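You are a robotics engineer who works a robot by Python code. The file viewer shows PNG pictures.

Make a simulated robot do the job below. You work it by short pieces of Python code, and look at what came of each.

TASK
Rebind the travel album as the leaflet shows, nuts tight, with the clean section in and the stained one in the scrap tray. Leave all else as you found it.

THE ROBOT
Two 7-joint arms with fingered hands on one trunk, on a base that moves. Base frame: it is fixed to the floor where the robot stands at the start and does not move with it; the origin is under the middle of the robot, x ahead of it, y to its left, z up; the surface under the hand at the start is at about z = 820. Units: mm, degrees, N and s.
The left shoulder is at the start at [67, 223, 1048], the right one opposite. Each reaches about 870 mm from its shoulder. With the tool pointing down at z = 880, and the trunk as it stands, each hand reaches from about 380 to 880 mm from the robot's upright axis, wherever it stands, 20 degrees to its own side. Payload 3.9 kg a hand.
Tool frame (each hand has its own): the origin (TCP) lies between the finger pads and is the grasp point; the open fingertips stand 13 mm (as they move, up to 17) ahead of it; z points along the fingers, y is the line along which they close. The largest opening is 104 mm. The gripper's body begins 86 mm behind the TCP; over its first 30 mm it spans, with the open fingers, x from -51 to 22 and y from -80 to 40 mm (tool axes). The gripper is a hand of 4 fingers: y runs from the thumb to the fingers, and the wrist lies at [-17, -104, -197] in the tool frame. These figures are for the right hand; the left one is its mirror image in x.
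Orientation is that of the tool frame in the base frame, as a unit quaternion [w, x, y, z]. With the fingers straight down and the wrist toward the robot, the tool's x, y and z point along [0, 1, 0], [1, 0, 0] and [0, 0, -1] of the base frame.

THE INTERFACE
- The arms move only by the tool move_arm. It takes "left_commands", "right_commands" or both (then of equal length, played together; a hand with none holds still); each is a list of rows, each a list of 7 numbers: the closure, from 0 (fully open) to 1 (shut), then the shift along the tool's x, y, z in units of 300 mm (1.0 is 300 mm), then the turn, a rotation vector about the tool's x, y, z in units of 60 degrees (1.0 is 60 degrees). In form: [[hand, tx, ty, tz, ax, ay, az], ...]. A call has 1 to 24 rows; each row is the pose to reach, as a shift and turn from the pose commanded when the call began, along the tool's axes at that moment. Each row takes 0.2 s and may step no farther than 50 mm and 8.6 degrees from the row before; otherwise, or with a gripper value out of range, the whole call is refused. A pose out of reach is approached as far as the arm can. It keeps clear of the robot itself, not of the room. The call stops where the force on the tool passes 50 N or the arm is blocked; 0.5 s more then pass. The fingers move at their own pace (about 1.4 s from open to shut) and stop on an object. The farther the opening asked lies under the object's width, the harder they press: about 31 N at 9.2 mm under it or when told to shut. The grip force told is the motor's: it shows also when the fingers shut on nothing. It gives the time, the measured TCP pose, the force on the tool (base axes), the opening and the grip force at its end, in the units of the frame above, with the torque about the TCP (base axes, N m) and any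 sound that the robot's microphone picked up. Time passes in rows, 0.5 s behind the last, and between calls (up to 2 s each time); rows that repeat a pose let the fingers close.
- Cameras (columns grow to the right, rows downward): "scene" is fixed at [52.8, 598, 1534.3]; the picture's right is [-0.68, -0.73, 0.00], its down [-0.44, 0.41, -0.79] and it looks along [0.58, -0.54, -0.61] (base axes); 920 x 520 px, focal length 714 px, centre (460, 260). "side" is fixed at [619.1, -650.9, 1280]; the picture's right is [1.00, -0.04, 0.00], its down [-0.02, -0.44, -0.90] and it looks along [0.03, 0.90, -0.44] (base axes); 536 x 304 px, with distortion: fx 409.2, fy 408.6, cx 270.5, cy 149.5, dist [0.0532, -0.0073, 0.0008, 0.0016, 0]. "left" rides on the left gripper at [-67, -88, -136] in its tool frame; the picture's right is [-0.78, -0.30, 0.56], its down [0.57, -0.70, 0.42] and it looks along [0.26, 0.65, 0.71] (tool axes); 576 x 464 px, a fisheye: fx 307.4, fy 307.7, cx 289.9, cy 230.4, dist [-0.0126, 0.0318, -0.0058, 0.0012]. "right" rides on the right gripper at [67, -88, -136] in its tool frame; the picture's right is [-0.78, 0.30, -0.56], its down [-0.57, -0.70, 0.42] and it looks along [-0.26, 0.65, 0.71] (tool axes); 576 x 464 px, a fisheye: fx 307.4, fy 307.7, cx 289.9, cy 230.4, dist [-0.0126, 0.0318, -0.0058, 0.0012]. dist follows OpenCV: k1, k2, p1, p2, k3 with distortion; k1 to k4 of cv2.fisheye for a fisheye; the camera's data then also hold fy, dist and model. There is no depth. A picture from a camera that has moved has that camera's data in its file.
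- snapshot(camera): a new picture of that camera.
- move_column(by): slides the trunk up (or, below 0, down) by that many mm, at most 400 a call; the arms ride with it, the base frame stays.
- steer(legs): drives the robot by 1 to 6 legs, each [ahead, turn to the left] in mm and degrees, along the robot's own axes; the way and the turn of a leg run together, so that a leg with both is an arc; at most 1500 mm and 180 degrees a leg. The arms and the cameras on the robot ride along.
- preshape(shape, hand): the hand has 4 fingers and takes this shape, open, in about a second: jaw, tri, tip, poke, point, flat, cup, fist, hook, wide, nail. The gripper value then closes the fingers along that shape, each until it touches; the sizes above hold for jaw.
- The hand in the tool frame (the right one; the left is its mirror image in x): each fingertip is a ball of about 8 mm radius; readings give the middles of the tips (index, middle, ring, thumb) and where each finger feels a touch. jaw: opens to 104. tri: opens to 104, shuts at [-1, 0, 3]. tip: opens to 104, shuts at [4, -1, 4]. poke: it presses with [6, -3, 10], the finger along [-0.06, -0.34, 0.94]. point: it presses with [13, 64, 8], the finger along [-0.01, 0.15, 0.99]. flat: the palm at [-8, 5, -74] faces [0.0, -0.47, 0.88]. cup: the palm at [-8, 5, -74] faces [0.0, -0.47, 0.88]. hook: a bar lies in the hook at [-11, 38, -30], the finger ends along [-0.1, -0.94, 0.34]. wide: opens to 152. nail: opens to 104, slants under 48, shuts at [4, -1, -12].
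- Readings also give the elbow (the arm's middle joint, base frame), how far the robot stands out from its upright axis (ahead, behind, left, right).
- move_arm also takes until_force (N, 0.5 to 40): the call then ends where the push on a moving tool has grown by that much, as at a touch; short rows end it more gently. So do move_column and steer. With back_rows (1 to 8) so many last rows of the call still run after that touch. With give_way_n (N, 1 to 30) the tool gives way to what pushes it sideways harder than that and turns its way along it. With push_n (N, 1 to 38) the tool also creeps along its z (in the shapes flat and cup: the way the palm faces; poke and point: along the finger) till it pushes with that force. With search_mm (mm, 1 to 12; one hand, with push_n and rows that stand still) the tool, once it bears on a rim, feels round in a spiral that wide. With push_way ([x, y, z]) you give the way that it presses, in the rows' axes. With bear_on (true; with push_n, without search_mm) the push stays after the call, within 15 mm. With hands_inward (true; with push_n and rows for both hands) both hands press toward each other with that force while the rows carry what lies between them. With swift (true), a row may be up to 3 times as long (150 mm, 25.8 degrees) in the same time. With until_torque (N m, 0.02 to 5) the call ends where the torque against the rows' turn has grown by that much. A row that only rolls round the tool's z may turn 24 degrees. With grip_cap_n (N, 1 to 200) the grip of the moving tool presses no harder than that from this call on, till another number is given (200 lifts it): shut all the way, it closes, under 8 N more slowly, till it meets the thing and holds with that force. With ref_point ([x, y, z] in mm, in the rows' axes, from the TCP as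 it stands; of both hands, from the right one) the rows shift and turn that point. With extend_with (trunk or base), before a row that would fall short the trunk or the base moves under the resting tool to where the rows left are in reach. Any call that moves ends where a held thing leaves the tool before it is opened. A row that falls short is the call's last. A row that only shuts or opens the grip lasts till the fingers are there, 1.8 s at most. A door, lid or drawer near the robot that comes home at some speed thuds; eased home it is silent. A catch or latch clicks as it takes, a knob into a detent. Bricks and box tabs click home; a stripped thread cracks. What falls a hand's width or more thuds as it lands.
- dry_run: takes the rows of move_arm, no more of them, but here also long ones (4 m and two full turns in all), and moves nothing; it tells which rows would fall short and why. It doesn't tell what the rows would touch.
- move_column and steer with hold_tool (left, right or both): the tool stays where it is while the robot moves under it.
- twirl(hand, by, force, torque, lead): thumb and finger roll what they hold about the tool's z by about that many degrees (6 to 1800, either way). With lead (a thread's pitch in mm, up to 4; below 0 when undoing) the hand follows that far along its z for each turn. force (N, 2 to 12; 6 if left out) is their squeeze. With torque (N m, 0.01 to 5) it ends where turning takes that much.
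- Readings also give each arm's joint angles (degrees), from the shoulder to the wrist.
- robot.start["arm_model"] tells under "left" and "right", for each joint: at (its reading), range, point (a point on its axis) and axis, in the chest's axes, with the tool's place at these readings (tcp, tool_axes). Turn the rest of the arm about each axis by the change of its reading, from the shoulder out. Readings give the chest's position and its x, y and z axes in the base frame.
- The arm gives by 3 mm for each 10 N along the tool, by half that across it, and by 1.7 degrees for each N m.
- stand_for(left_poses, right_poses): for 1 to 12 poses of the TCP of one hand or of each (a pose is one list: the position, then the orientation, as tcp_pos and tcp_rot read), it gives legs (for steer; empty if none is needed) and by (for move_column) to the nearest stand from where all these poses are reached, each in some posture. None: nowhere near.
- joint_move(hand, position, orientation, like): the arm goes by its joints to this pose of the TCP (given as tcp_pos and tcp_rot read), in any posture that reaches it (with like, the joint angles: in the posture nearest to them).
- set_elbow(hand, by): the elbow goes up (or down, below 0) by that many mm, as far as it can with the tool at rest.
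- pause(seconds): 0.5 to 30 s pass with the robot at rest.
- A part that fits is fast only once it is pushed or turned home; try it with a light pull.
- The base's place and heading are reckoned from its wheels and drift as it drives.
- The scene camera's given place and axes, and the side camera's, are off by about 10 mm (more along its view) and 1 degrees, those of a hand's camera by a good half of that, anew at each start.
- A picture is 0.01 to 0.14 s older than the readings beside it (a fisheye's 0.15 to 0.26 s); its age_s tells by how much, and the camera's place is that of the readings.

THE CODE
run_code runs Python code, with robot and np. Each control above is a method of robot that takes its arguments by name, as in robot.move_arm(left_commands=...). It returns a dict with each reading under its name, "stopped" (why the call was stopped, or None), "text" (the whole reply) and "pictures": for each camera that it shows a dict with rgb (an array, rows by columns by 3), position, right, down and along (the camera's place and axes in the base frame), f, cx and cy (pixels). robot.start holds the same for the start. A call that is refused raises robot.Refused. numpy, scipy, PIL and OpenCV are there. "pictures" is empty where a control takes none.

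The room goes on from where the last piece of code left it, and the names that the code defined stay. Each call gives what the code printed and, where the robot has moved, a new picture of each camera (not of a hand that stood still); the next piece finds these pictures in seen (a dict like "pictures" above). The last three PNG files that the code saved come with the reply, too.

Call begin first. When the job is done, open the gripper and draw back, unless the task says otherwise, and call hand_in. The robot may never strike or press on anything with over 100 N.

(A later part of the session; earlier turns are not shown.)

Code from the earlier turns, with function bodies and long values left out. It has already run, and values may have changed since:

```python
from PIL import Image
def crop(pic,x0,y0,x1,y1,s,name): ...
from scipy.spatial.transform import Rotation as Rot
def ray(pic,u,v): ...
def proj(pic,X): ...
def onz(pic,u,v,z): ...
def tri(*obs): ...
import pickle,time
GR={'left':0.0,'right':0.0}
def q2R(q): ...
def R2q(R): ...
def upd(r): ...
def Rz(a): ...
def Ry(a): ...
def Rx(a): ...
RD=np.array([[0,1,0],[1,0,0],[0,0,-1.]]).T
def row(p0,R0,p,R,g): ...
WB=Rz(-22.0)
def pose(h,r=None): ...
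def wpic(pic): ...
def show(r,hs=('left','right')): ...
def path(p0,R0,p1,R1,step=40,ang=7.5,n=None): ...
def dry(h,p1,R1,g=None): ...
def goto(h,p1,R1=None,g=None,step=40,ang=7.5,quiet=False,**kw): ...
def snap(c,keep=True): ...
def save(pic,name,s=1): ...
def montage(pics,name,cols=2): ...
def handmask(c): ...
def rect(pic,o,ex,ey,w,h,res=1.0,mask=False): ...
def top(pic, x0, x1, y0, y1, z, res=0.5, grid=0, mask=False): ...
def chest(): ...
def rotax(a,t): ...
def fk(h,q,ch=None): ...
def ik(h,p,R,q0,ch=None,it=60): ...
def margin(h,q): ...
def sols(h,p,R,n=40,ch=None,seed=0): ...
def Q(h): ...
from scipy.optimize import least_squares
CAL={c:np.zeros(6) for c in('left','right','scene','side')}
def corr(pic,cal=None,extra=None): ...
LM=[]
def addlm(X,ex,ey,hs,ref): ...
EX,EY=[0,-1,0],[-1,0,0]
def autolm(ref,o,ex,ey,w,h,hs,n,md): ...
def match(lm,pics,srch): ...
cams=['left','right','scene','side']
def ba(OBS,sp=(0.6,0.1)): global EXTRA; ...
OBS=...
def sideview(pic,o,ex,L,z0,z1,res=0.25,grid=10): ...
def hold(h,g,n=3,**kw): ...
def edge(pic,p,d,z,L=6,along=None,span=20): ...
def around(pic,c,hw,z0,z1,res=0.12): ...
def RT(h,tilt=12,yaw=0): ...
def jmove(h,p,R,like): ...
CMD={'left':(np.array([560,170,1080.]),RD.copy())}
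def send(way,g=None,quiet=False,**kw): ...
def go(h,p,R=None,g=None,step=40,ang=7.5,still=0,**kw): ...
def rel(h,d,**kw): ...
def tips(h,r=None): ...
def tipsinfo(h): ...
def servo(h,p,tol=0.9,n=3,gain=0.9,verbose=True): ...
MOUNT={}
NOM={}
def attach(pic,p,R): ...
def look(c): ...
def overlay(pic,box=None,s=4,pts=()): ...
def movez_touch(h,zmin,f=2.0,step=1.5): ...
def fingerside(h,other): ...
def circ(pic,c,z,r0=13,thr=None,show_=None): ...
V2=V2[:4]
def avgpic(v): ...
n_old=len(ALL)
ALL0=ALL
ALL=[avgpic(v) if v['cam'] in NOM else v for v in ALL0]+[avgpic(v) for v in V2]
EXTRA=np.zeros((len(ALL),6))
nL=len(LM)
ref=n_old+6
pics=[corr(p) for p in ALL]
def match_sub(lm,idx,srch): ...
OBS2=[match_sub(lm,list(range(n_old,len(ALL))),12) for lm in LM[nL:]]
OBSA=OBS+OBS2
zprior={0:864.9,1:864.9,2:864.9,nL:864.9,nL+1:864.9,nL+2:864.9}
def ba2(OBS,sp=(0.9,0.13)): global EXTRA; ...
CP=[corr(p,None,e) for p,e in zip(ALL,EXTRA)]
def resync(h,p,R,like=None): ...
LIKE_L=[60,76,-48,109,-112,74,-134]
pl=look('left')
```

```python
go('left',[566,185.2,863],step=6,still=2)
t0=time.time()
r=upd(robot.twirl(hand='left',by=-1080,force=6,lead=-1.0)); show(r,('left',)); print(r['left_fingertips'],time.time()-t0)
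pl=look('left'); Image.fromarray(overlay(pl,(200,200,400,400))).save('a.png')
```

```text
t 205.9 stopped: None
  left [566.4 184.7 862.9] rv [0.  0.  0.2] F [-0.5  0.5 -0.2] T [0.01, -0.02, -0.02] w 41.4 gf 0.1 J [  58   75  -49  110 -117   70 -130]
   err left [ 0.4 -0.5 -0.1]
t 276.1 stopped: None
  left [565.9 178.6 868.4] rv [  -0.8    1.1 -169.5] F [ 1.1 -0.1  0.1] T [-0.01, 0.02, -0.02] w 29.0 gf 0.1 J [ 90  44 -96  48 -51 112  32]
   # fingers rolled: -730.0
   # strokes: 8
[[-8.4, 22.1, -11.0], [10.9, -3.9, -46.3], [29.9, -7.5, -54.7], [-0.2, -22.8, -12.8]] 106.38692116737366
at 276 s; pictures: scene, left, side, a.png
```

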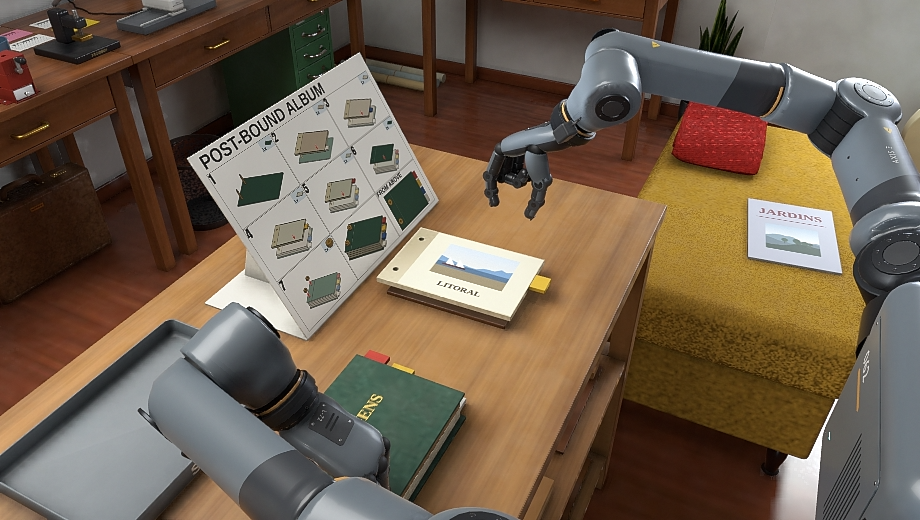

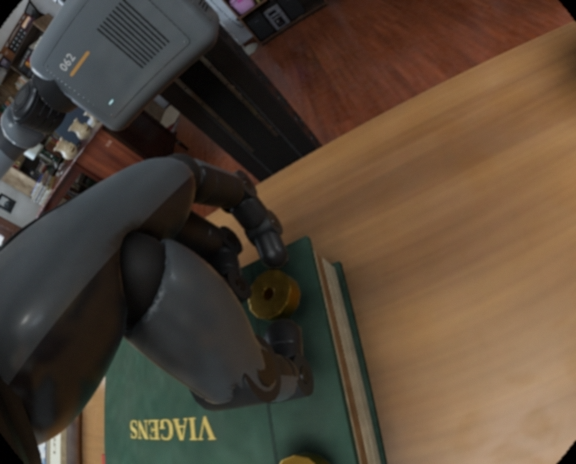

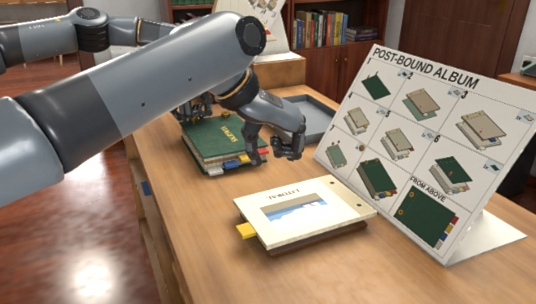

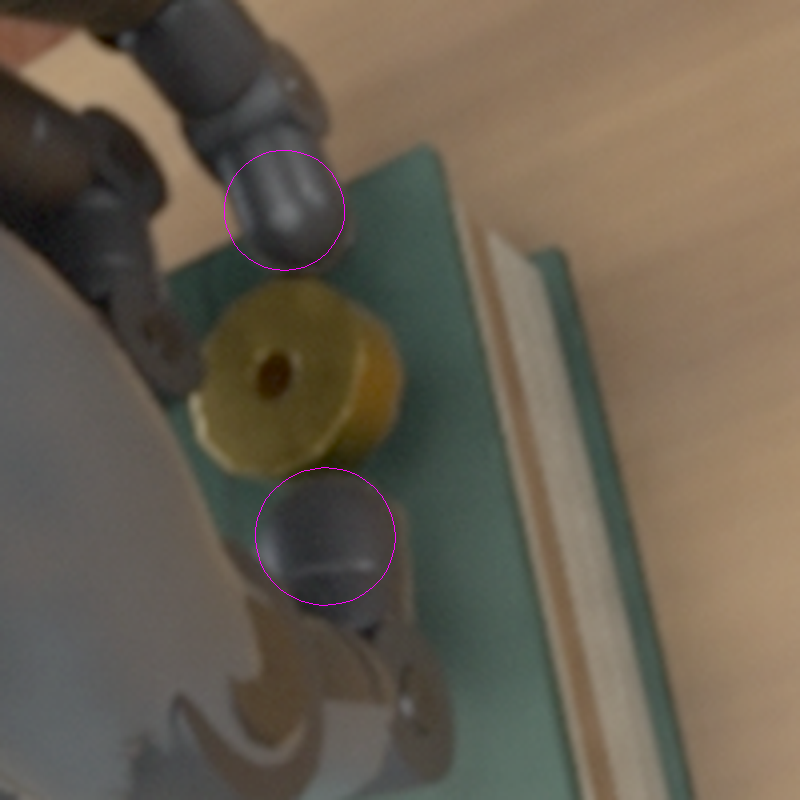

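```python
def nutz(pic,axis,uv):
    o,d=ray(pic,*uv); t=((np.array(axis)-o[:2])@d[:2])/(d[:2]@d[:2]); X=o+t*d; return X
print(nutz(pl,(565,180),(200+275/4,200+376/4)), pl['tcp'][0], tips('left')[[0,3]])
montage([top(pl,520,680,140,225,z,0.2,10) for z in (881,865)],'a.png',2)
```

```text
[567.1 178.3 881.9] [566.2 177.4 868.8] [[542.8 182.7 879.7]
 [588.4 182.8 881. ]]
at 276 s; pictures: a.png
```

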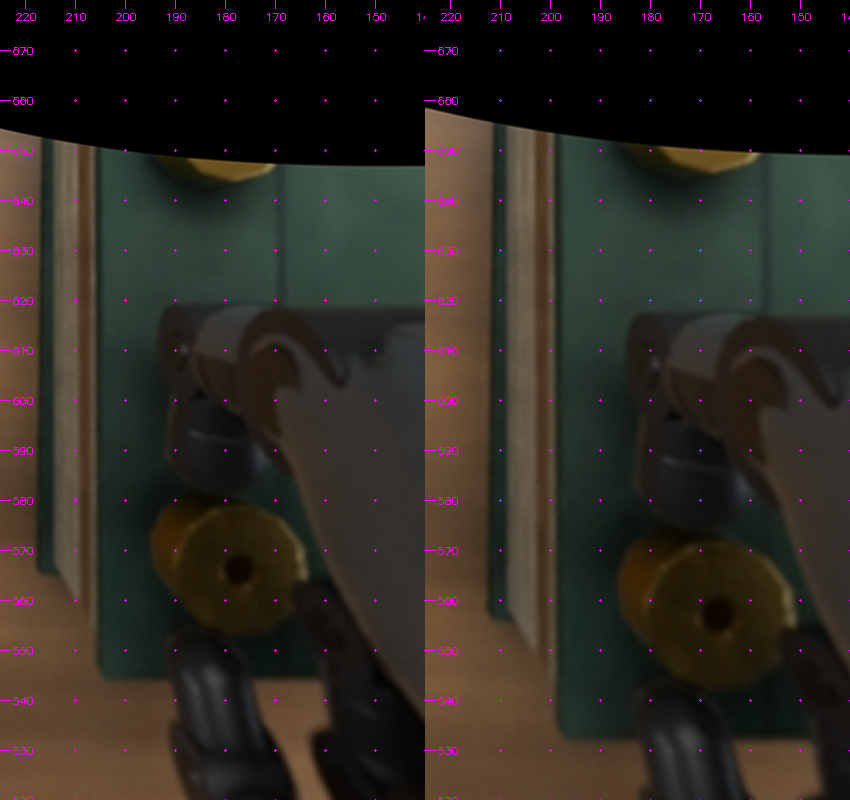

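```python
CMD['left']=pose('left'); GR['left']=0.7
rel('left',[0,0,-2.5],still=1)
r=upd(robot.twirl(hand='left',by=-720,force=6,lead=-1.25)); show(r,('left',)); print(r['left_fingertips'])
pl=look('left'); Image.fromarray(overlay(pl,(200,200,400,400))).save('a.png')
montage([top(pl,520,680,140,225,z,0.2,10) for z in (885,865)],'b.png',2)
```

```text
t 276.8 stopped: None
  left [564.7 180.  865.1] rv [  -0.8    1.1 -169.5] F [-0.6 -0.6  0.6] T [-0.0, 0.04, 0.0] w 30.8 gf 0.1 J [ 90  44 -96  48 -51 112  32]
   err left [-1.2  1.3 -0.8]
t 325.9 stopped: it has come off its thread and is still held
  left [569.8 179.6 873.5] rv [ -0.9   1.6 -58.5] F [-0.8 -0.4 -1.4] T [0.01, 0.01, 0.0] w 19.0 gf 6.3 J [ 86  80 -94  93 -50  46 136]
   # left_touch: [[-8.3, 9.6, -12.4], -, -, [-1.9, -13.3, -13.3]]
   # fingers rolled: -470.0
   # strokes: 6
   # stopped: it has come off its thread and is still held
[[-8.2, 14.5, -12.1], [11.4, -2.2, -56.8], [30.2, -4.3, -64.0], [-0.7, -20.2, -12.5]]
at 326 s; pictures: scene, left, side, a.png, b.png
```

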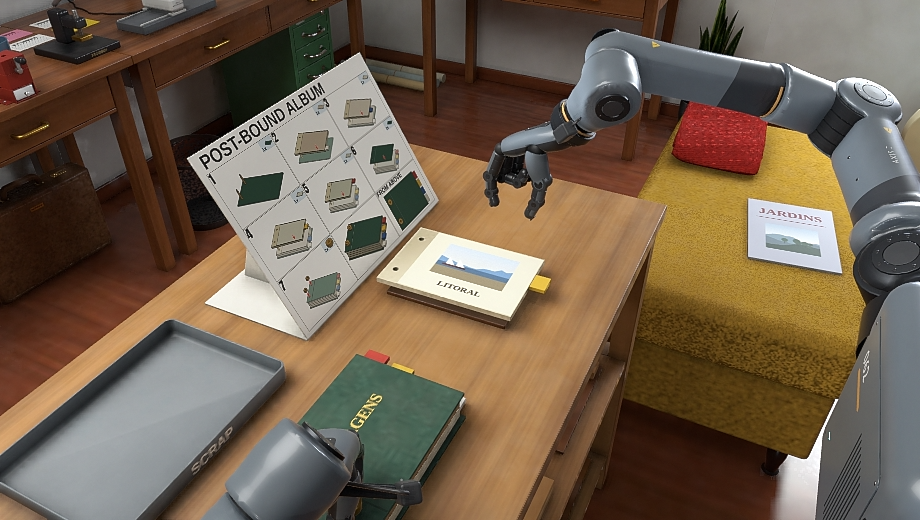

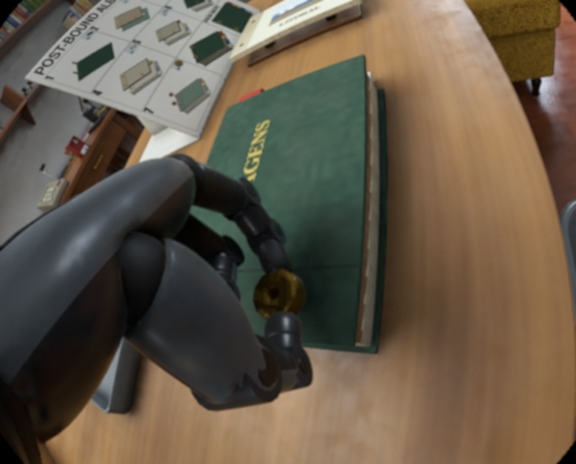

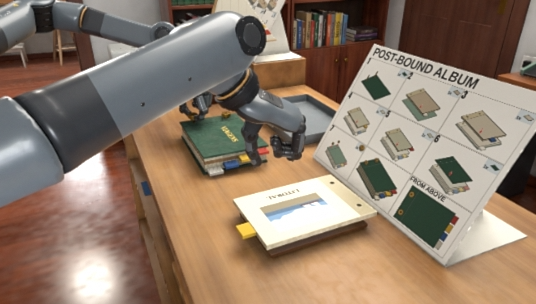

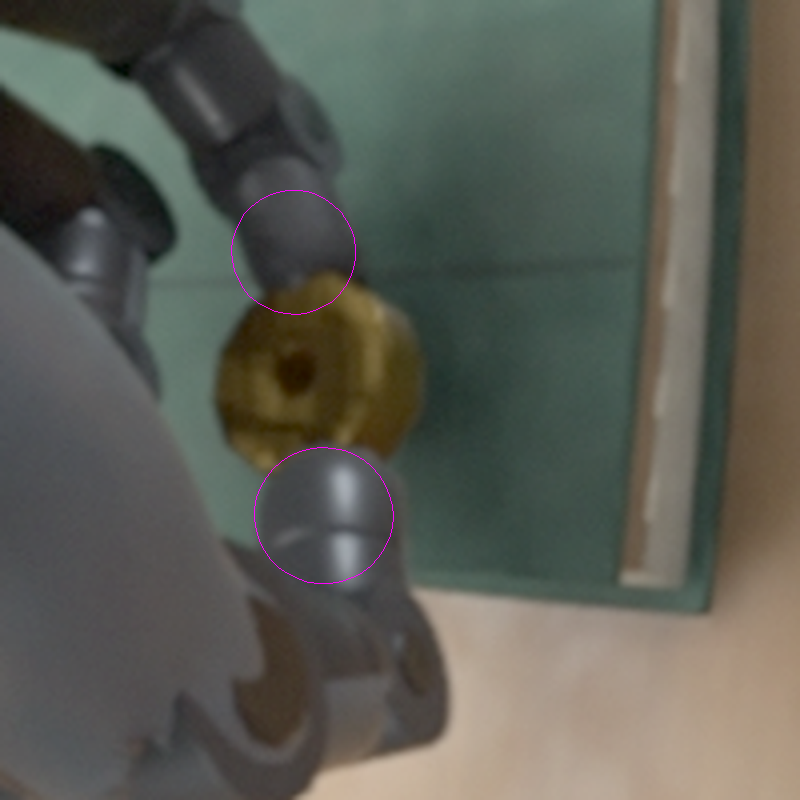

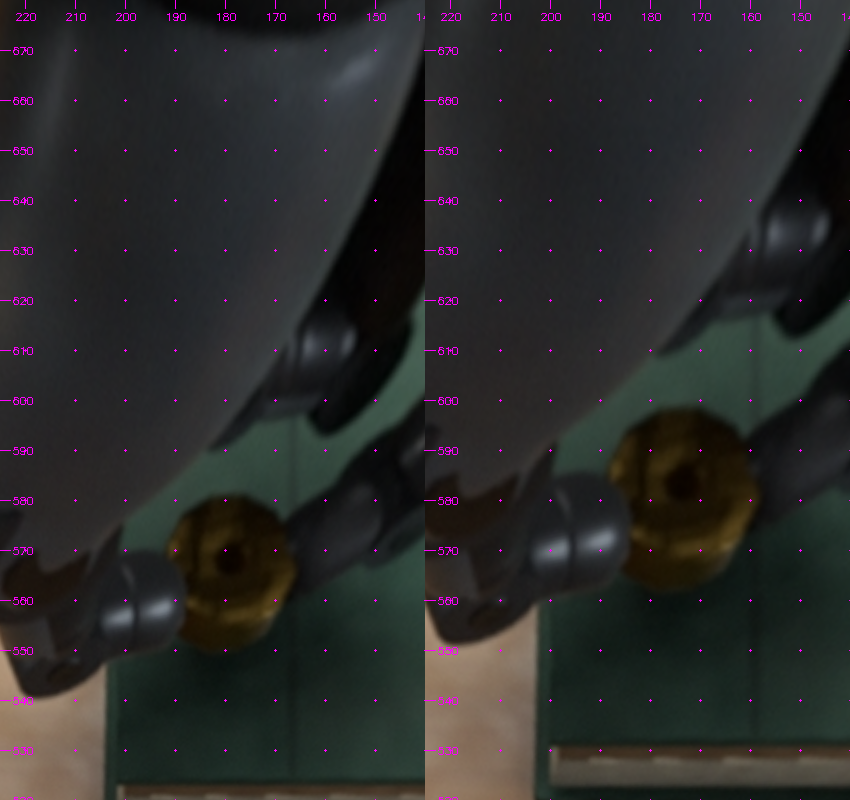

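```python
CMD['left']=pose('left'); GR['left']=1.0
r=rel('left',[0,0,30],step=6,grip_cap_n=6); print(r['left_fingertips'])
pl=look('left')
Rn=Rz(-70)@RD
print(dry('left',[540,290,900],Rn)['text'])
r=go('left',[540,290,900],Rn,step=25,still=1); print(r['left_fingertips'])
pl2=look('left')
montage([overlay(pl,(200,200,400,400)),overlay(pl2,(200,200,400,400))],'a.png')
```

```text
t 327.2 stopped: None
  left [568.7 180.1 903.5] rv [ -0.9   1.6 -58.5] F [ 0.  -0.2 -0.2] T [-0.01, 0.0, 0.03] w 18.8 gf 6.5 J [ 89  81 -93  93 -50  50 137]
   # left_touch: [[-8.4, 10.3, -11.7], -, -, [-1.0, -13.0, -12.3]]
   err left [-1.1  0.4  0. ]
[[-8.5, 16.0, -11.8], [11.4, -2.2, -56.8], [30.2, -4.3, -64.0], [-0.7, -20.2, -12.5]]
every row is in reach
left fingertips at the last pose, as now bent (base frame): [[396.0, 453.0, 912.0], [399.0, 480.0, 957.0], [412.0, 494.0, 964.0], [378.0, 485.0, 913.0]]
t 328.8 stopped: None
  left [539.5 290.8 900. ] rv [ -0.2   0.1 -70.1] F [-0.6  0.4 -0.1] T [-0.01, -0.01, 0.02] w 18.9 gf 6.0 J [ 80  93 -89  90 -40  61 108]
   # left_touch: [[-8.3, 10.7, -11.5], -, -, [-1.3, -13.3, -12.7]]
   err left [-0.5  0.8  0. ]
[[-8.9, 16.4, -10.7], [11.4, -2.2, -56.8], [30.2, -4.3, -64.0], [-0.5, -18.9, -14.3]]
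at 329 s; pictures: scene, left, side, a.png
```

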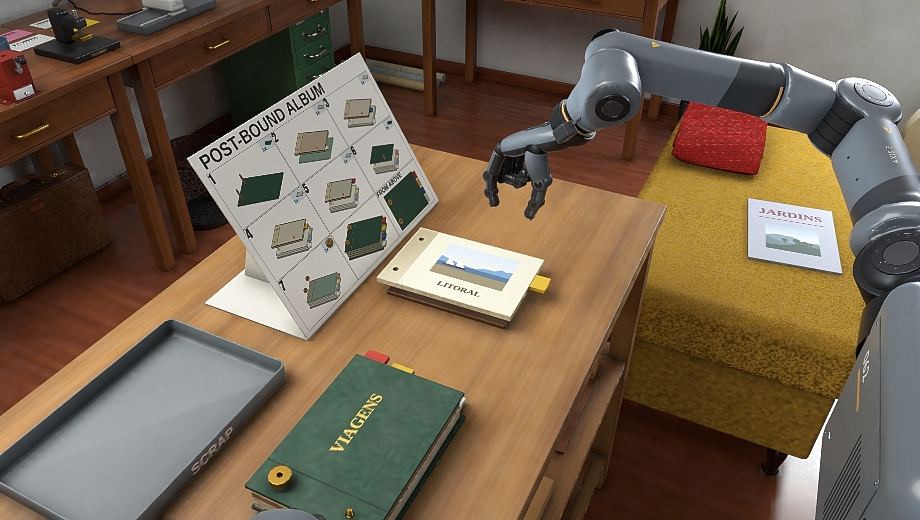

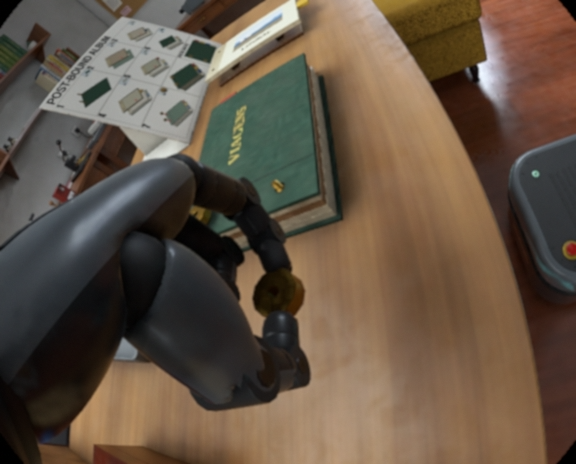

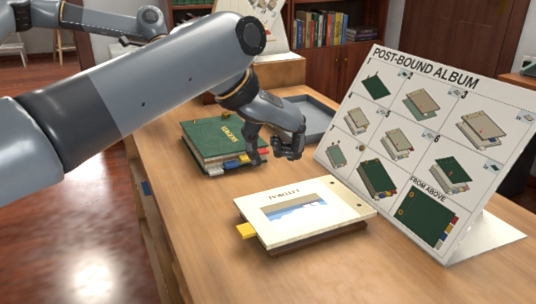

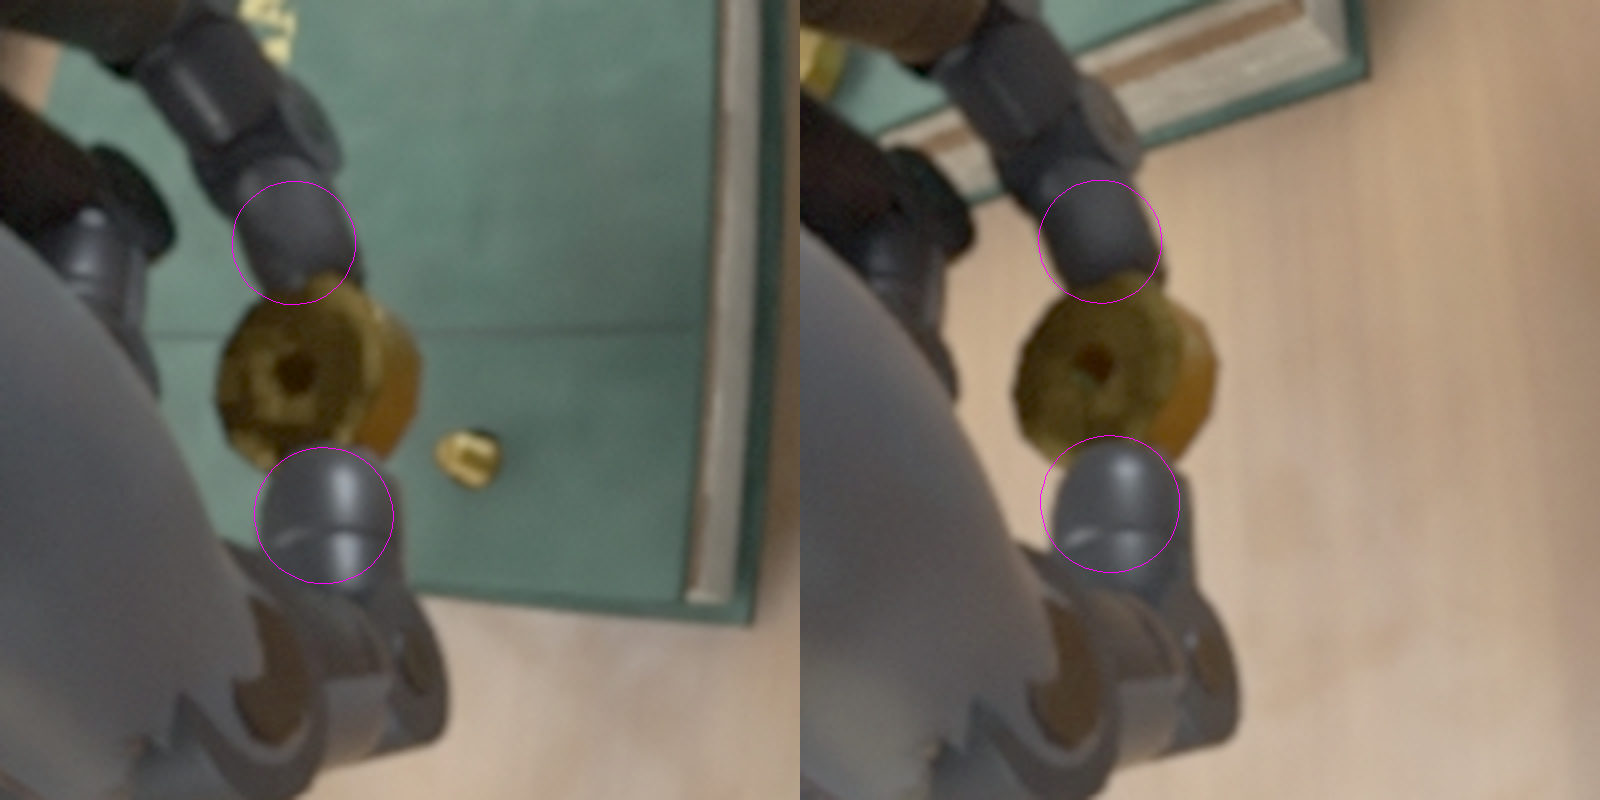

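```python
go('left',[540,290,828],step=18,still=1)
r=movez_touch('left',812,f=1.8)
r=hold('left',0.62,5); show(r,('left',))
rel('left',[0,0,40],step=10)
pl=look('left'); print(circ(pl,(537,285),833))
```

```text
t 330.1 stopped: None
  left [540.1 290.3 828.2] rv [ -0.2   0.1 -70.1] F [-0.  -0.1 -0.2] T [-0.02, -0.03, 0.01] w 19.4 gf 5.9 J [ 72  90 -90  90 -39  54 103]
   # left_touch: [[-7.5, 10.4, -12.5], -, -, [-0.5, -12.3, -13.0]]
   err left [0.1 0.3 0.2]
t 332.3 stopped: stopped in row 9 (left hand): the force on the tool changed by as much as was asked; the commanded pose now lies on the row's line, as far along as the tool got
  left [540.3 290.1 817.6] rv [ -0.2   0.1 -70.1] F [-0.5  0.1  1.1] T [-0.04, 0.03, 0.01] w 20.0 gf 6.1 J [ 71  89 -90  90 -38  53 102]
   # left_touch: [[-7.6, 9.7, -12.0], -, -, [-1.3, -13.1, -13.3]]
   # stopped in row 9 (left hand): the force on the tool changed by as much as was asked; the commanded pose now lies on the row's line, as far along as the tool got
   err left [0. 0. 0.]
t 334.3 stopped: None
  left [540.4 290.1 817.3] rv [ -0.2   0.1 -70.1] F [ 0.3 -1.5 -0.1] T [-0.01, 0.0, 0.01] w 39.0 gf 0.1 J [ 71  89 -90  90 -38  53 102]
t 335.5 stopped: None
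  left [539.2 290.7 858. ] rv [ -0.1   0.1 -70.1] F [ 0.1  0.1 -0.7] T [-0.0, -0.01, -0.03] w 39.0 gf 0.0 J [ 75  91 -89  91 -40  57 106]
   err left [-0.8  0.7  0.4]
[537.6 290.5  12.4]
at 335 s; pictures: scene, left, side
```

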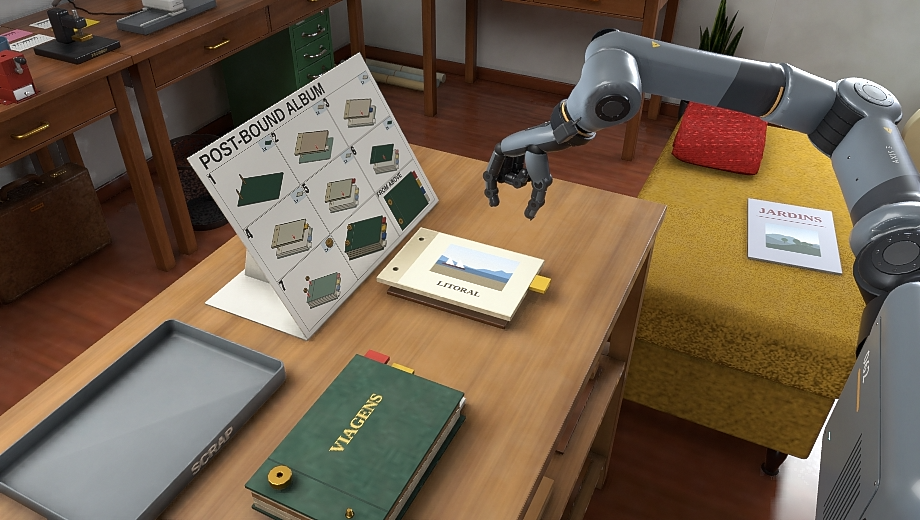

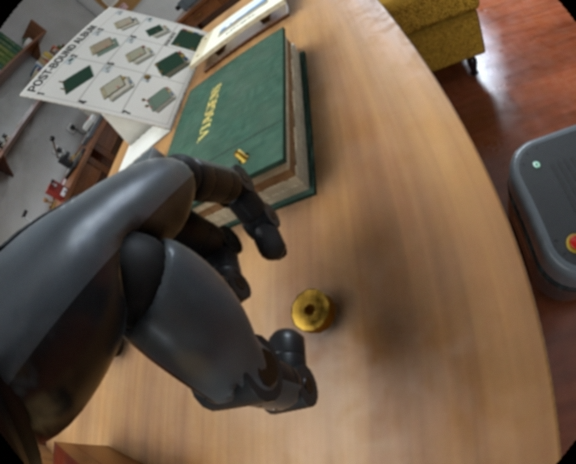

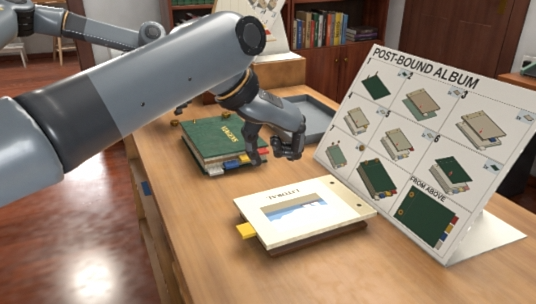

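```python
NUT1=np.array([537.6,290.5])
go('left',[560,240,1010],quiet=True)
resync('left',[600,190,1010],RD,[70,70,-48,100,-110,80,-136])
go('left',[656.5,183,930],quiet=True)
go('left',[656.5,183,888],step=20,g=0.62,still=3)
pl=look('left'); s=circ(pl,(655.3,178.6),877.3); print(pl['tcp'][0],s, s[:2]-pl['tcp'][0][:2])
montage([top(pl,540,700,140,215,z,0.2,10) for z in (877.3,865)],'b.png',2)
```

```text
t 342.1 stopped: None
  left [ 600.6  190.8 1010.4] rv [ 0.   0.2 -0.2] F [-0.1 -0.9  0.5] T [-0.01, 0.02, 0.0] w 39.0 gf 0.1 J [  76   73  -48   95 -104   82 -142]
   err [0.6 0.8 0.4]
t 344.6 stopped: None
  left [656.7 181.5 888.3] rv [ 0.   0.2 -0.1] F [-0.3  0.  -0.1] T [0.05, -0.0, 0.01] w 39.0 gf 0.1 J [  69   64  -54   88 -114   69 -141]
   err left [ 0.2 -1.5  0.3]
[656.1 181.5 888.5] [656.7 177.8  12.4] [ 0.6 -3.7]
at 345 s; pictures: scene, left, side, b.png
```

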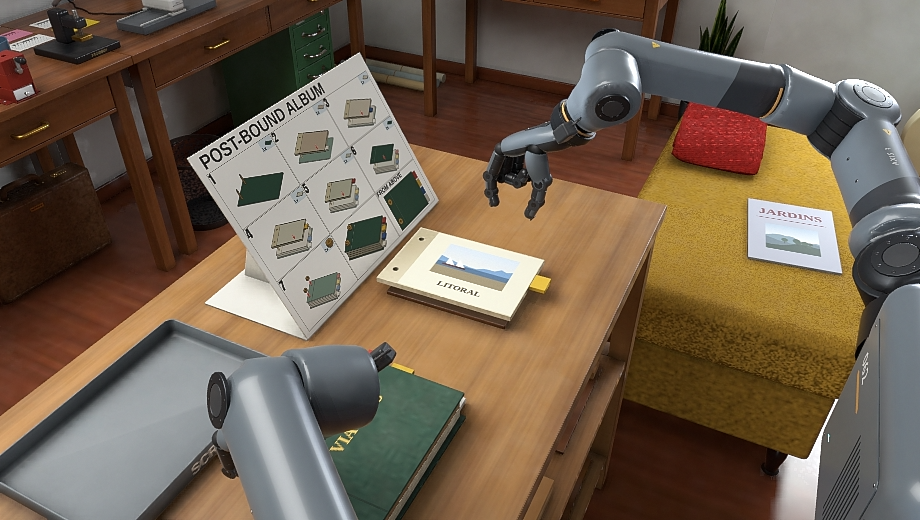

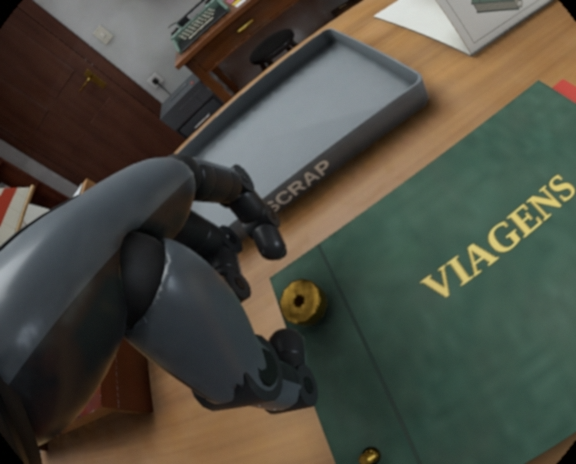

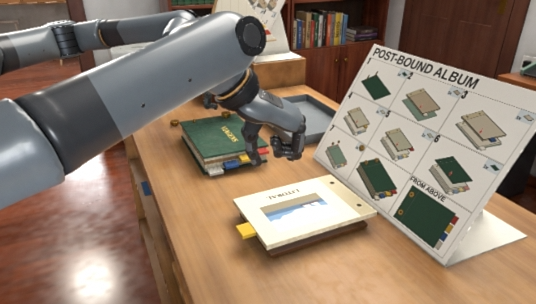

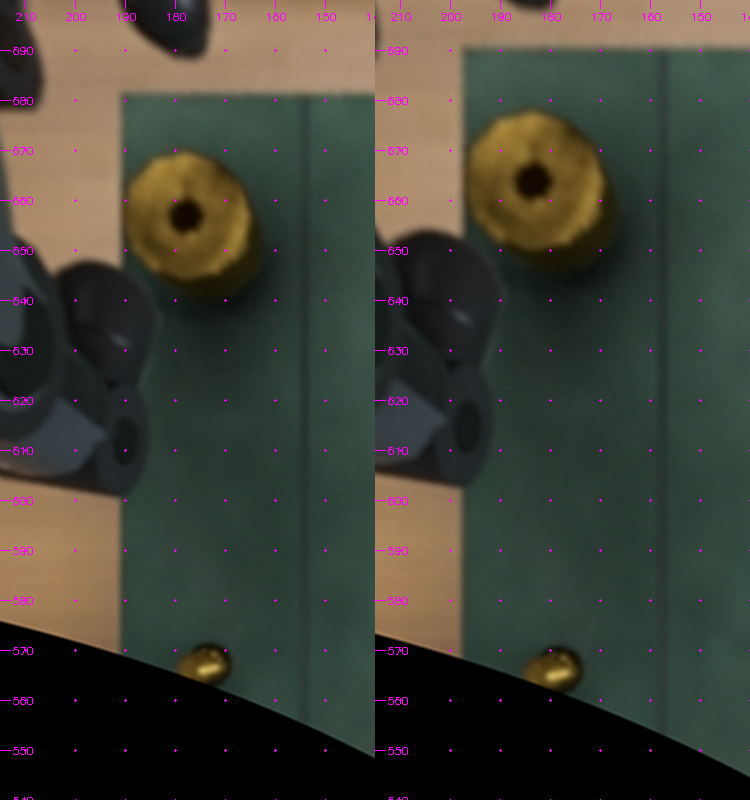

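```python
rel('left',[1.6,0.6,-21],step=7,still=1,quiet=True)
movez_touch('left',855)
rel('left',[0,0,0.7],quiet=True)
r=upd(robot.twirl(hand='left',by=-720,force=6,lead=-1.25)); show(r,('left',)); print(r['left_fingertips'])
pl=look('left'); Image.fromarray(overlay(pl,(200,200,400,400))).save('a.png')
montage([top(pl,560,720,140,225,z,0.2,10) for z in (880,865)],'b.png',2)
```

```text
t 347.4 stopped: stopped in row 6 (left hand): the force on the tool changed by as much as was asked; the commanded pose now lies on the row's line, as far along as the tool got
  left [657.9 183.1 861.6] rv [-0.1  0.1 -0.1] F [0.1 0.9 1. ] T [0.01, -0.01, -0.02] w 39.1 gf 0.0 J [  67   64  -56   87 -116   66 -140]
   # left_touch: [[-14.2, 21.1, -3.8], -, -, -]
   # stopped in row 6 (left hand): the force on the tool changed by as much as was asked; the commanded pose now lies on the row's line, as far along as the tool got
   err left [0. 0. 0.]
t 383.4 stopped: the arm has no room for the strokes
  left [652.4 176.2 863.8] rv [ -0.4  -0.6 133.3] F [3.2 0.1 0.8] T [0.01, 0.03, 0.0] w 19.3 gf 5.4 J [  97   14 -140    8  -47  116  -44]
   # left_touch: [[-6.9, 10.3, -12.6], -, -, [-2.4, -13.3, -12.9]]
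   # fingers rolled: -103.0
   # strokes: 5
   # stopped: the arm has no room for the strokes
[[-8.9, 14.8, -12.1], [12.0, -1.6, -56.1], [30.1, -4.5, -63.4], [0.1, -19.7, -13.2]]
at 383 s; pictures: scene, left, side, a.png, b.png
```

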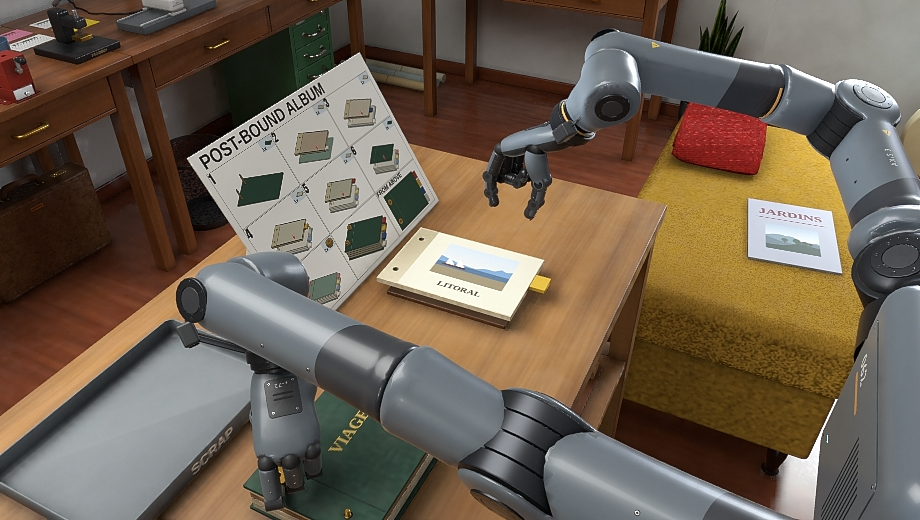

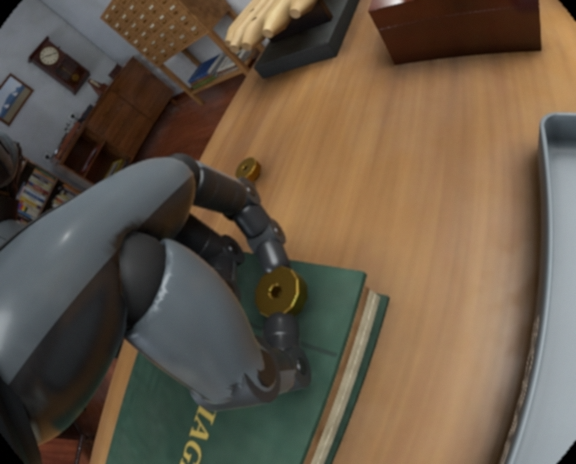

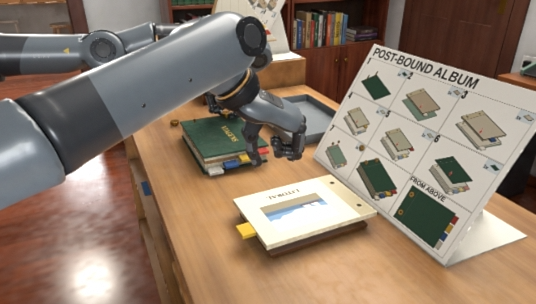

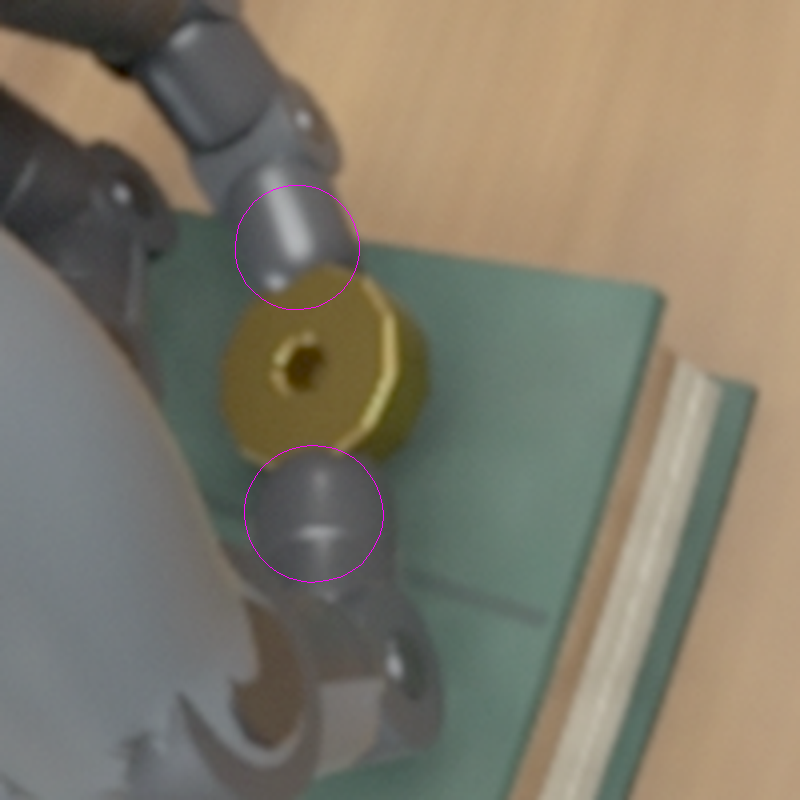

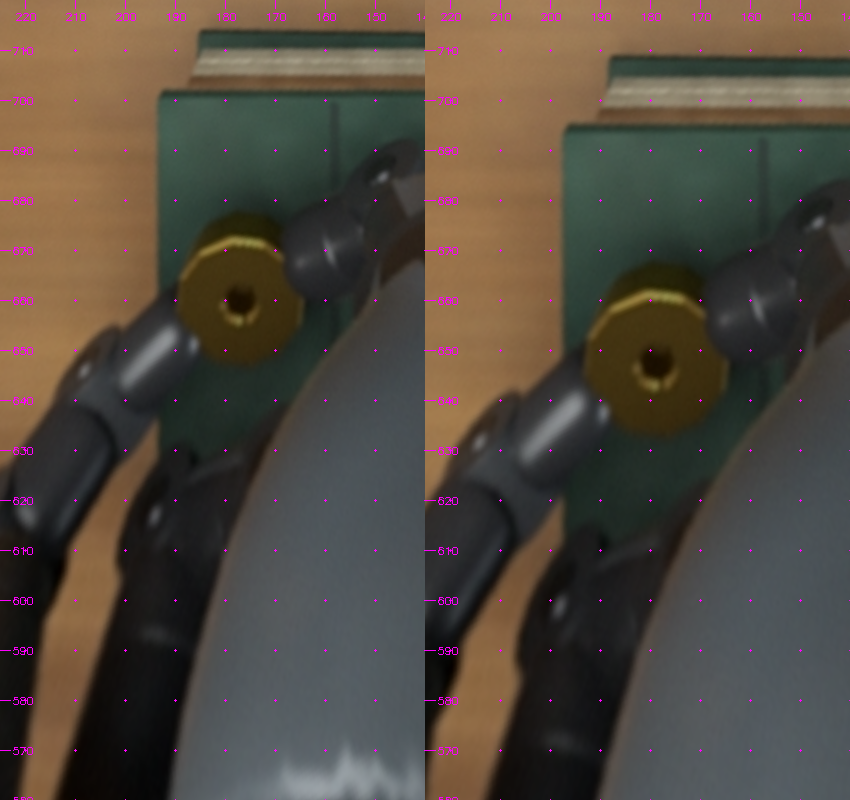

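```python
NC=np.array([-4.7,-1.5,0])   # nut axis in the left tool frame (nail pinch)
def nutpose(axis,z,yaw):
    R=Rz(yaw)@RD; p=np.array([axis[0],axis[1],z])-R@NC; return p,R
def yawof(R): return float(np.degrees(np.arctan2(R[1,1],R[0,1])))
def arc(axis,z0,z1,y0,y1,ang=8.0):
    n=max(1,int(np.ceil(abs(y1-y0)/ang))); return [nutpose(axis,z0+(z1-z0)*i/n,y0+(y1-y0)*i/n) for i in range(1,n+1)]
CMD['left']=pose('left')
r=hold('left',0.6,4); show(r,('left',))
p,R=pose('left'); CMD['left']=(p,R)
rel('left',[0,0,30],step=10)
go('left',[640,180,940],Rz(90)@RD,quiet=True)
go('left',[630,180,980],Rz(30)@RD,quiet=True)
resync('left',[657,183,960],RD,[70,66,-52,90,-112,75,-140])
go('left',[657,183,888],step=20,g=0.62,still=3)
pl=look('left'); s=circ(pl,(656,178.6),877.6); print(pl['tcp'][0],s, s[:2]-pl['tcp'][0][:2])
montage([top(pl,540,700,140,215,z,0.2,10) for z in (877.6,865)],'b.png',2)
```

```text
t 386.0 stopped: None
  left [651.6 175.9 863.1] rv [ -0.4  -0.6 133.3] F [0.3 0.6 0.1] T [-0.0, -0.01, -0.02] w 41.7 gf 0.0 J [  97   14 -140    8  -47  116  -44]
t 387.0 stopped: None
  left [651.1 177.1 883.9] rv [ -0.4  -0.6 133.5] F [-0.1  0.  -0.1] T [-0.01, -0.03, 0.04] w 41.7 gf 0.0 J [ 101   16 -144   12  -43  116  -44]
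   # left hand out of reach, approached as far as the arm can: row 3 (row 3: joint 3, 6 at its end (1 is at the shoulder); short by 10.0 mm and 0.0 degrees)
   err left [0. 0. 0.]
t 392.9 stopped: None
  left [657.2 183.2 960.8] rv [-0.1  0.2  0.2] F [-0.  -0.5 -0.3] T [-0.02, -0.0, -0.03] w 41.7 gf 0.1 J [  76   65  -52   84 -109   76 -144]
   err [0.2 0.2 0.8]
t 394.4 stopped: None
  left [656.9 181.7 888.7] rv [-0.1  0.3  0.2] F [-0.1 -1.   0.5] T [-0.04, 0.03, 0.02] w 40.0 gf 0.1 J [  70   64  -55   87 -113   69 -141]
   err left [-0.1 -1.3  0.7]
[657.2 181.5 888.4] [658.6 178.6  12.5] [ 1.4 -2.9]
at 394 s; pictures: scene, left, side, b.png
```

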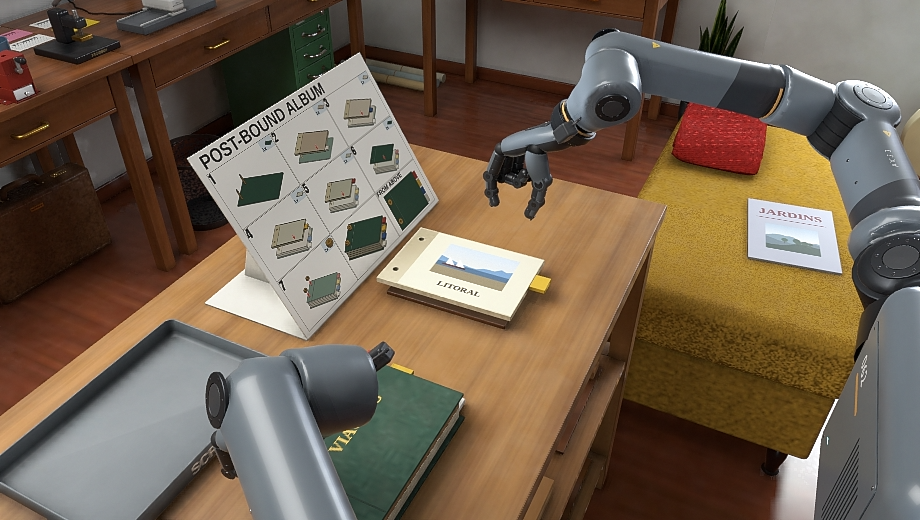

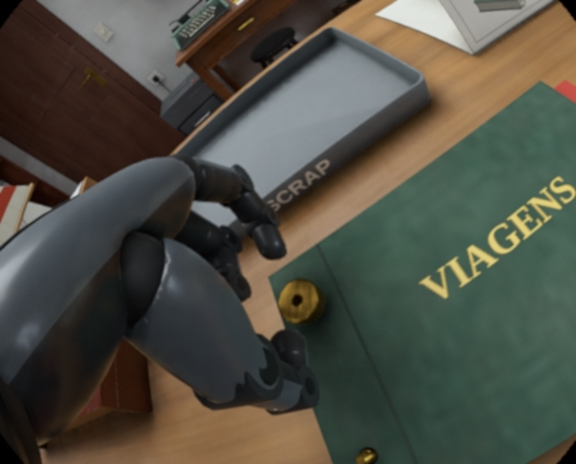

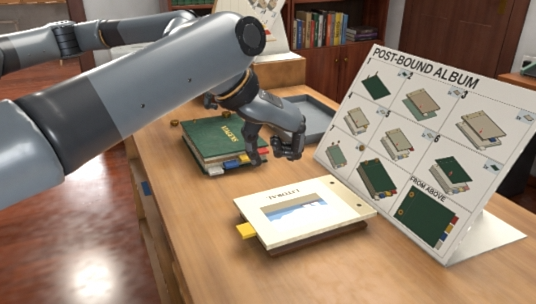

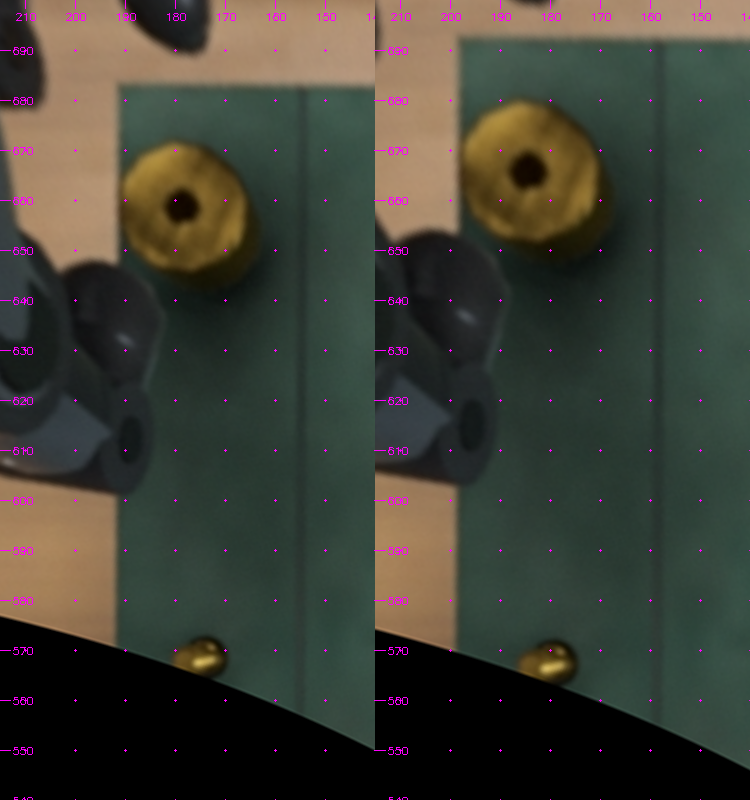

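```python
AX=np.array([658.4,180.1]); NZ=862.8
def brief(r,h='left',tag=''):
    F=WB@np.array(r.get(h+'_mean force',r[h+'_wrist_force'])); T=WB@np.array(r[h+'_wrist_torque'])
    print(tag,'t',r['t'],'p',pose(h,r)[0],'F',F,'Tz',round(T[2],3),'w',r[h+'_grip_width'],'gf',r[h+'_grip_force'],r['stopped'] or '', 'REACH' if 'out of reach' in r['text'] else '')
    return F,T
def stroke(y0,y1,z0,z1,cap=7):
    cur=yawof(CMD['left'][1]); zc=CMD['left'][0][2]
    r=send({'left':arc(AX,zc,z0,cur,y0)+[nutpose(AX,z0,y0)]},g=0.64,quiet=True)
    r=hold('left',1.0,5,grip_cap_n=cap); brief(r,tag=' shut')
    r=send({'left':arc(AX,z0,z1,y0,y1)+[nutpose(AX,z1,y1)]*2},quiet=True); brief(r,tag=' turned')
    return r
def release(): 
    r=hold('left',0.64,3); return r
send({'left':path(*CMD['left'],*nutpose(AX,NZ,0),step=6)},quiet=True)
TURN=103
for i in range(3):
    r=stroke(-5,95,NZ,NZ+0.4); NZ+=0.4; TURN+=100; release()
    if r['stopped']: break
send({'left':arc(AX,NZ,NZ,95,0)+[nutpose(AX,NZ,0)]},quiet=True)
pl=look('left'); print(pl['tcp'][0],CMD['left'][0],Q('left'))
montage([top(pl,540,700,140,215,z,0.2,10) for z in (879,865)],'b.png',2)
```

```text
shut t 398.9 p [659.3 184.2 861.9] F [ 0.7 -0.1  0.1] Tz 0.04 w 18.9 gf 6.9  
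 turned t 402.3 p [653.1 180.6 863.2] F [ 0.2 -1.5  0.1] Tz -0.03 w 18.1 gf 6.6  
 shut t 409.3 p [661.5 185.4 862.9] F [ 1.3 -0.3 -0. ] Tz 0.03 w 19.2 gf 7.4  
 turned t 412.7 p [654.3 181.6 863.5] F [ 0.  -1.3  0.3] Tz -0.06 w 17.7 gf 7.1  
 shut t 419.4 p [660.3 184.2 864.8] F [ 1.1 -0.2  0.3] Tz 0.06 w 19.4 gf 7.2  
 turned t 422.5 p [654.3 180.3 864.9] F [-0.2 -1.2  0.2] Tz -0.03 w 19.0 gf 6.8  
[660.  185.5 864.2] [659.9 184.8 864. ] [  84.9   68.   -81.1   86.6 -104.5   55.8 -135.8]
at 428 s; pictures: scene, left, side, b.png
```

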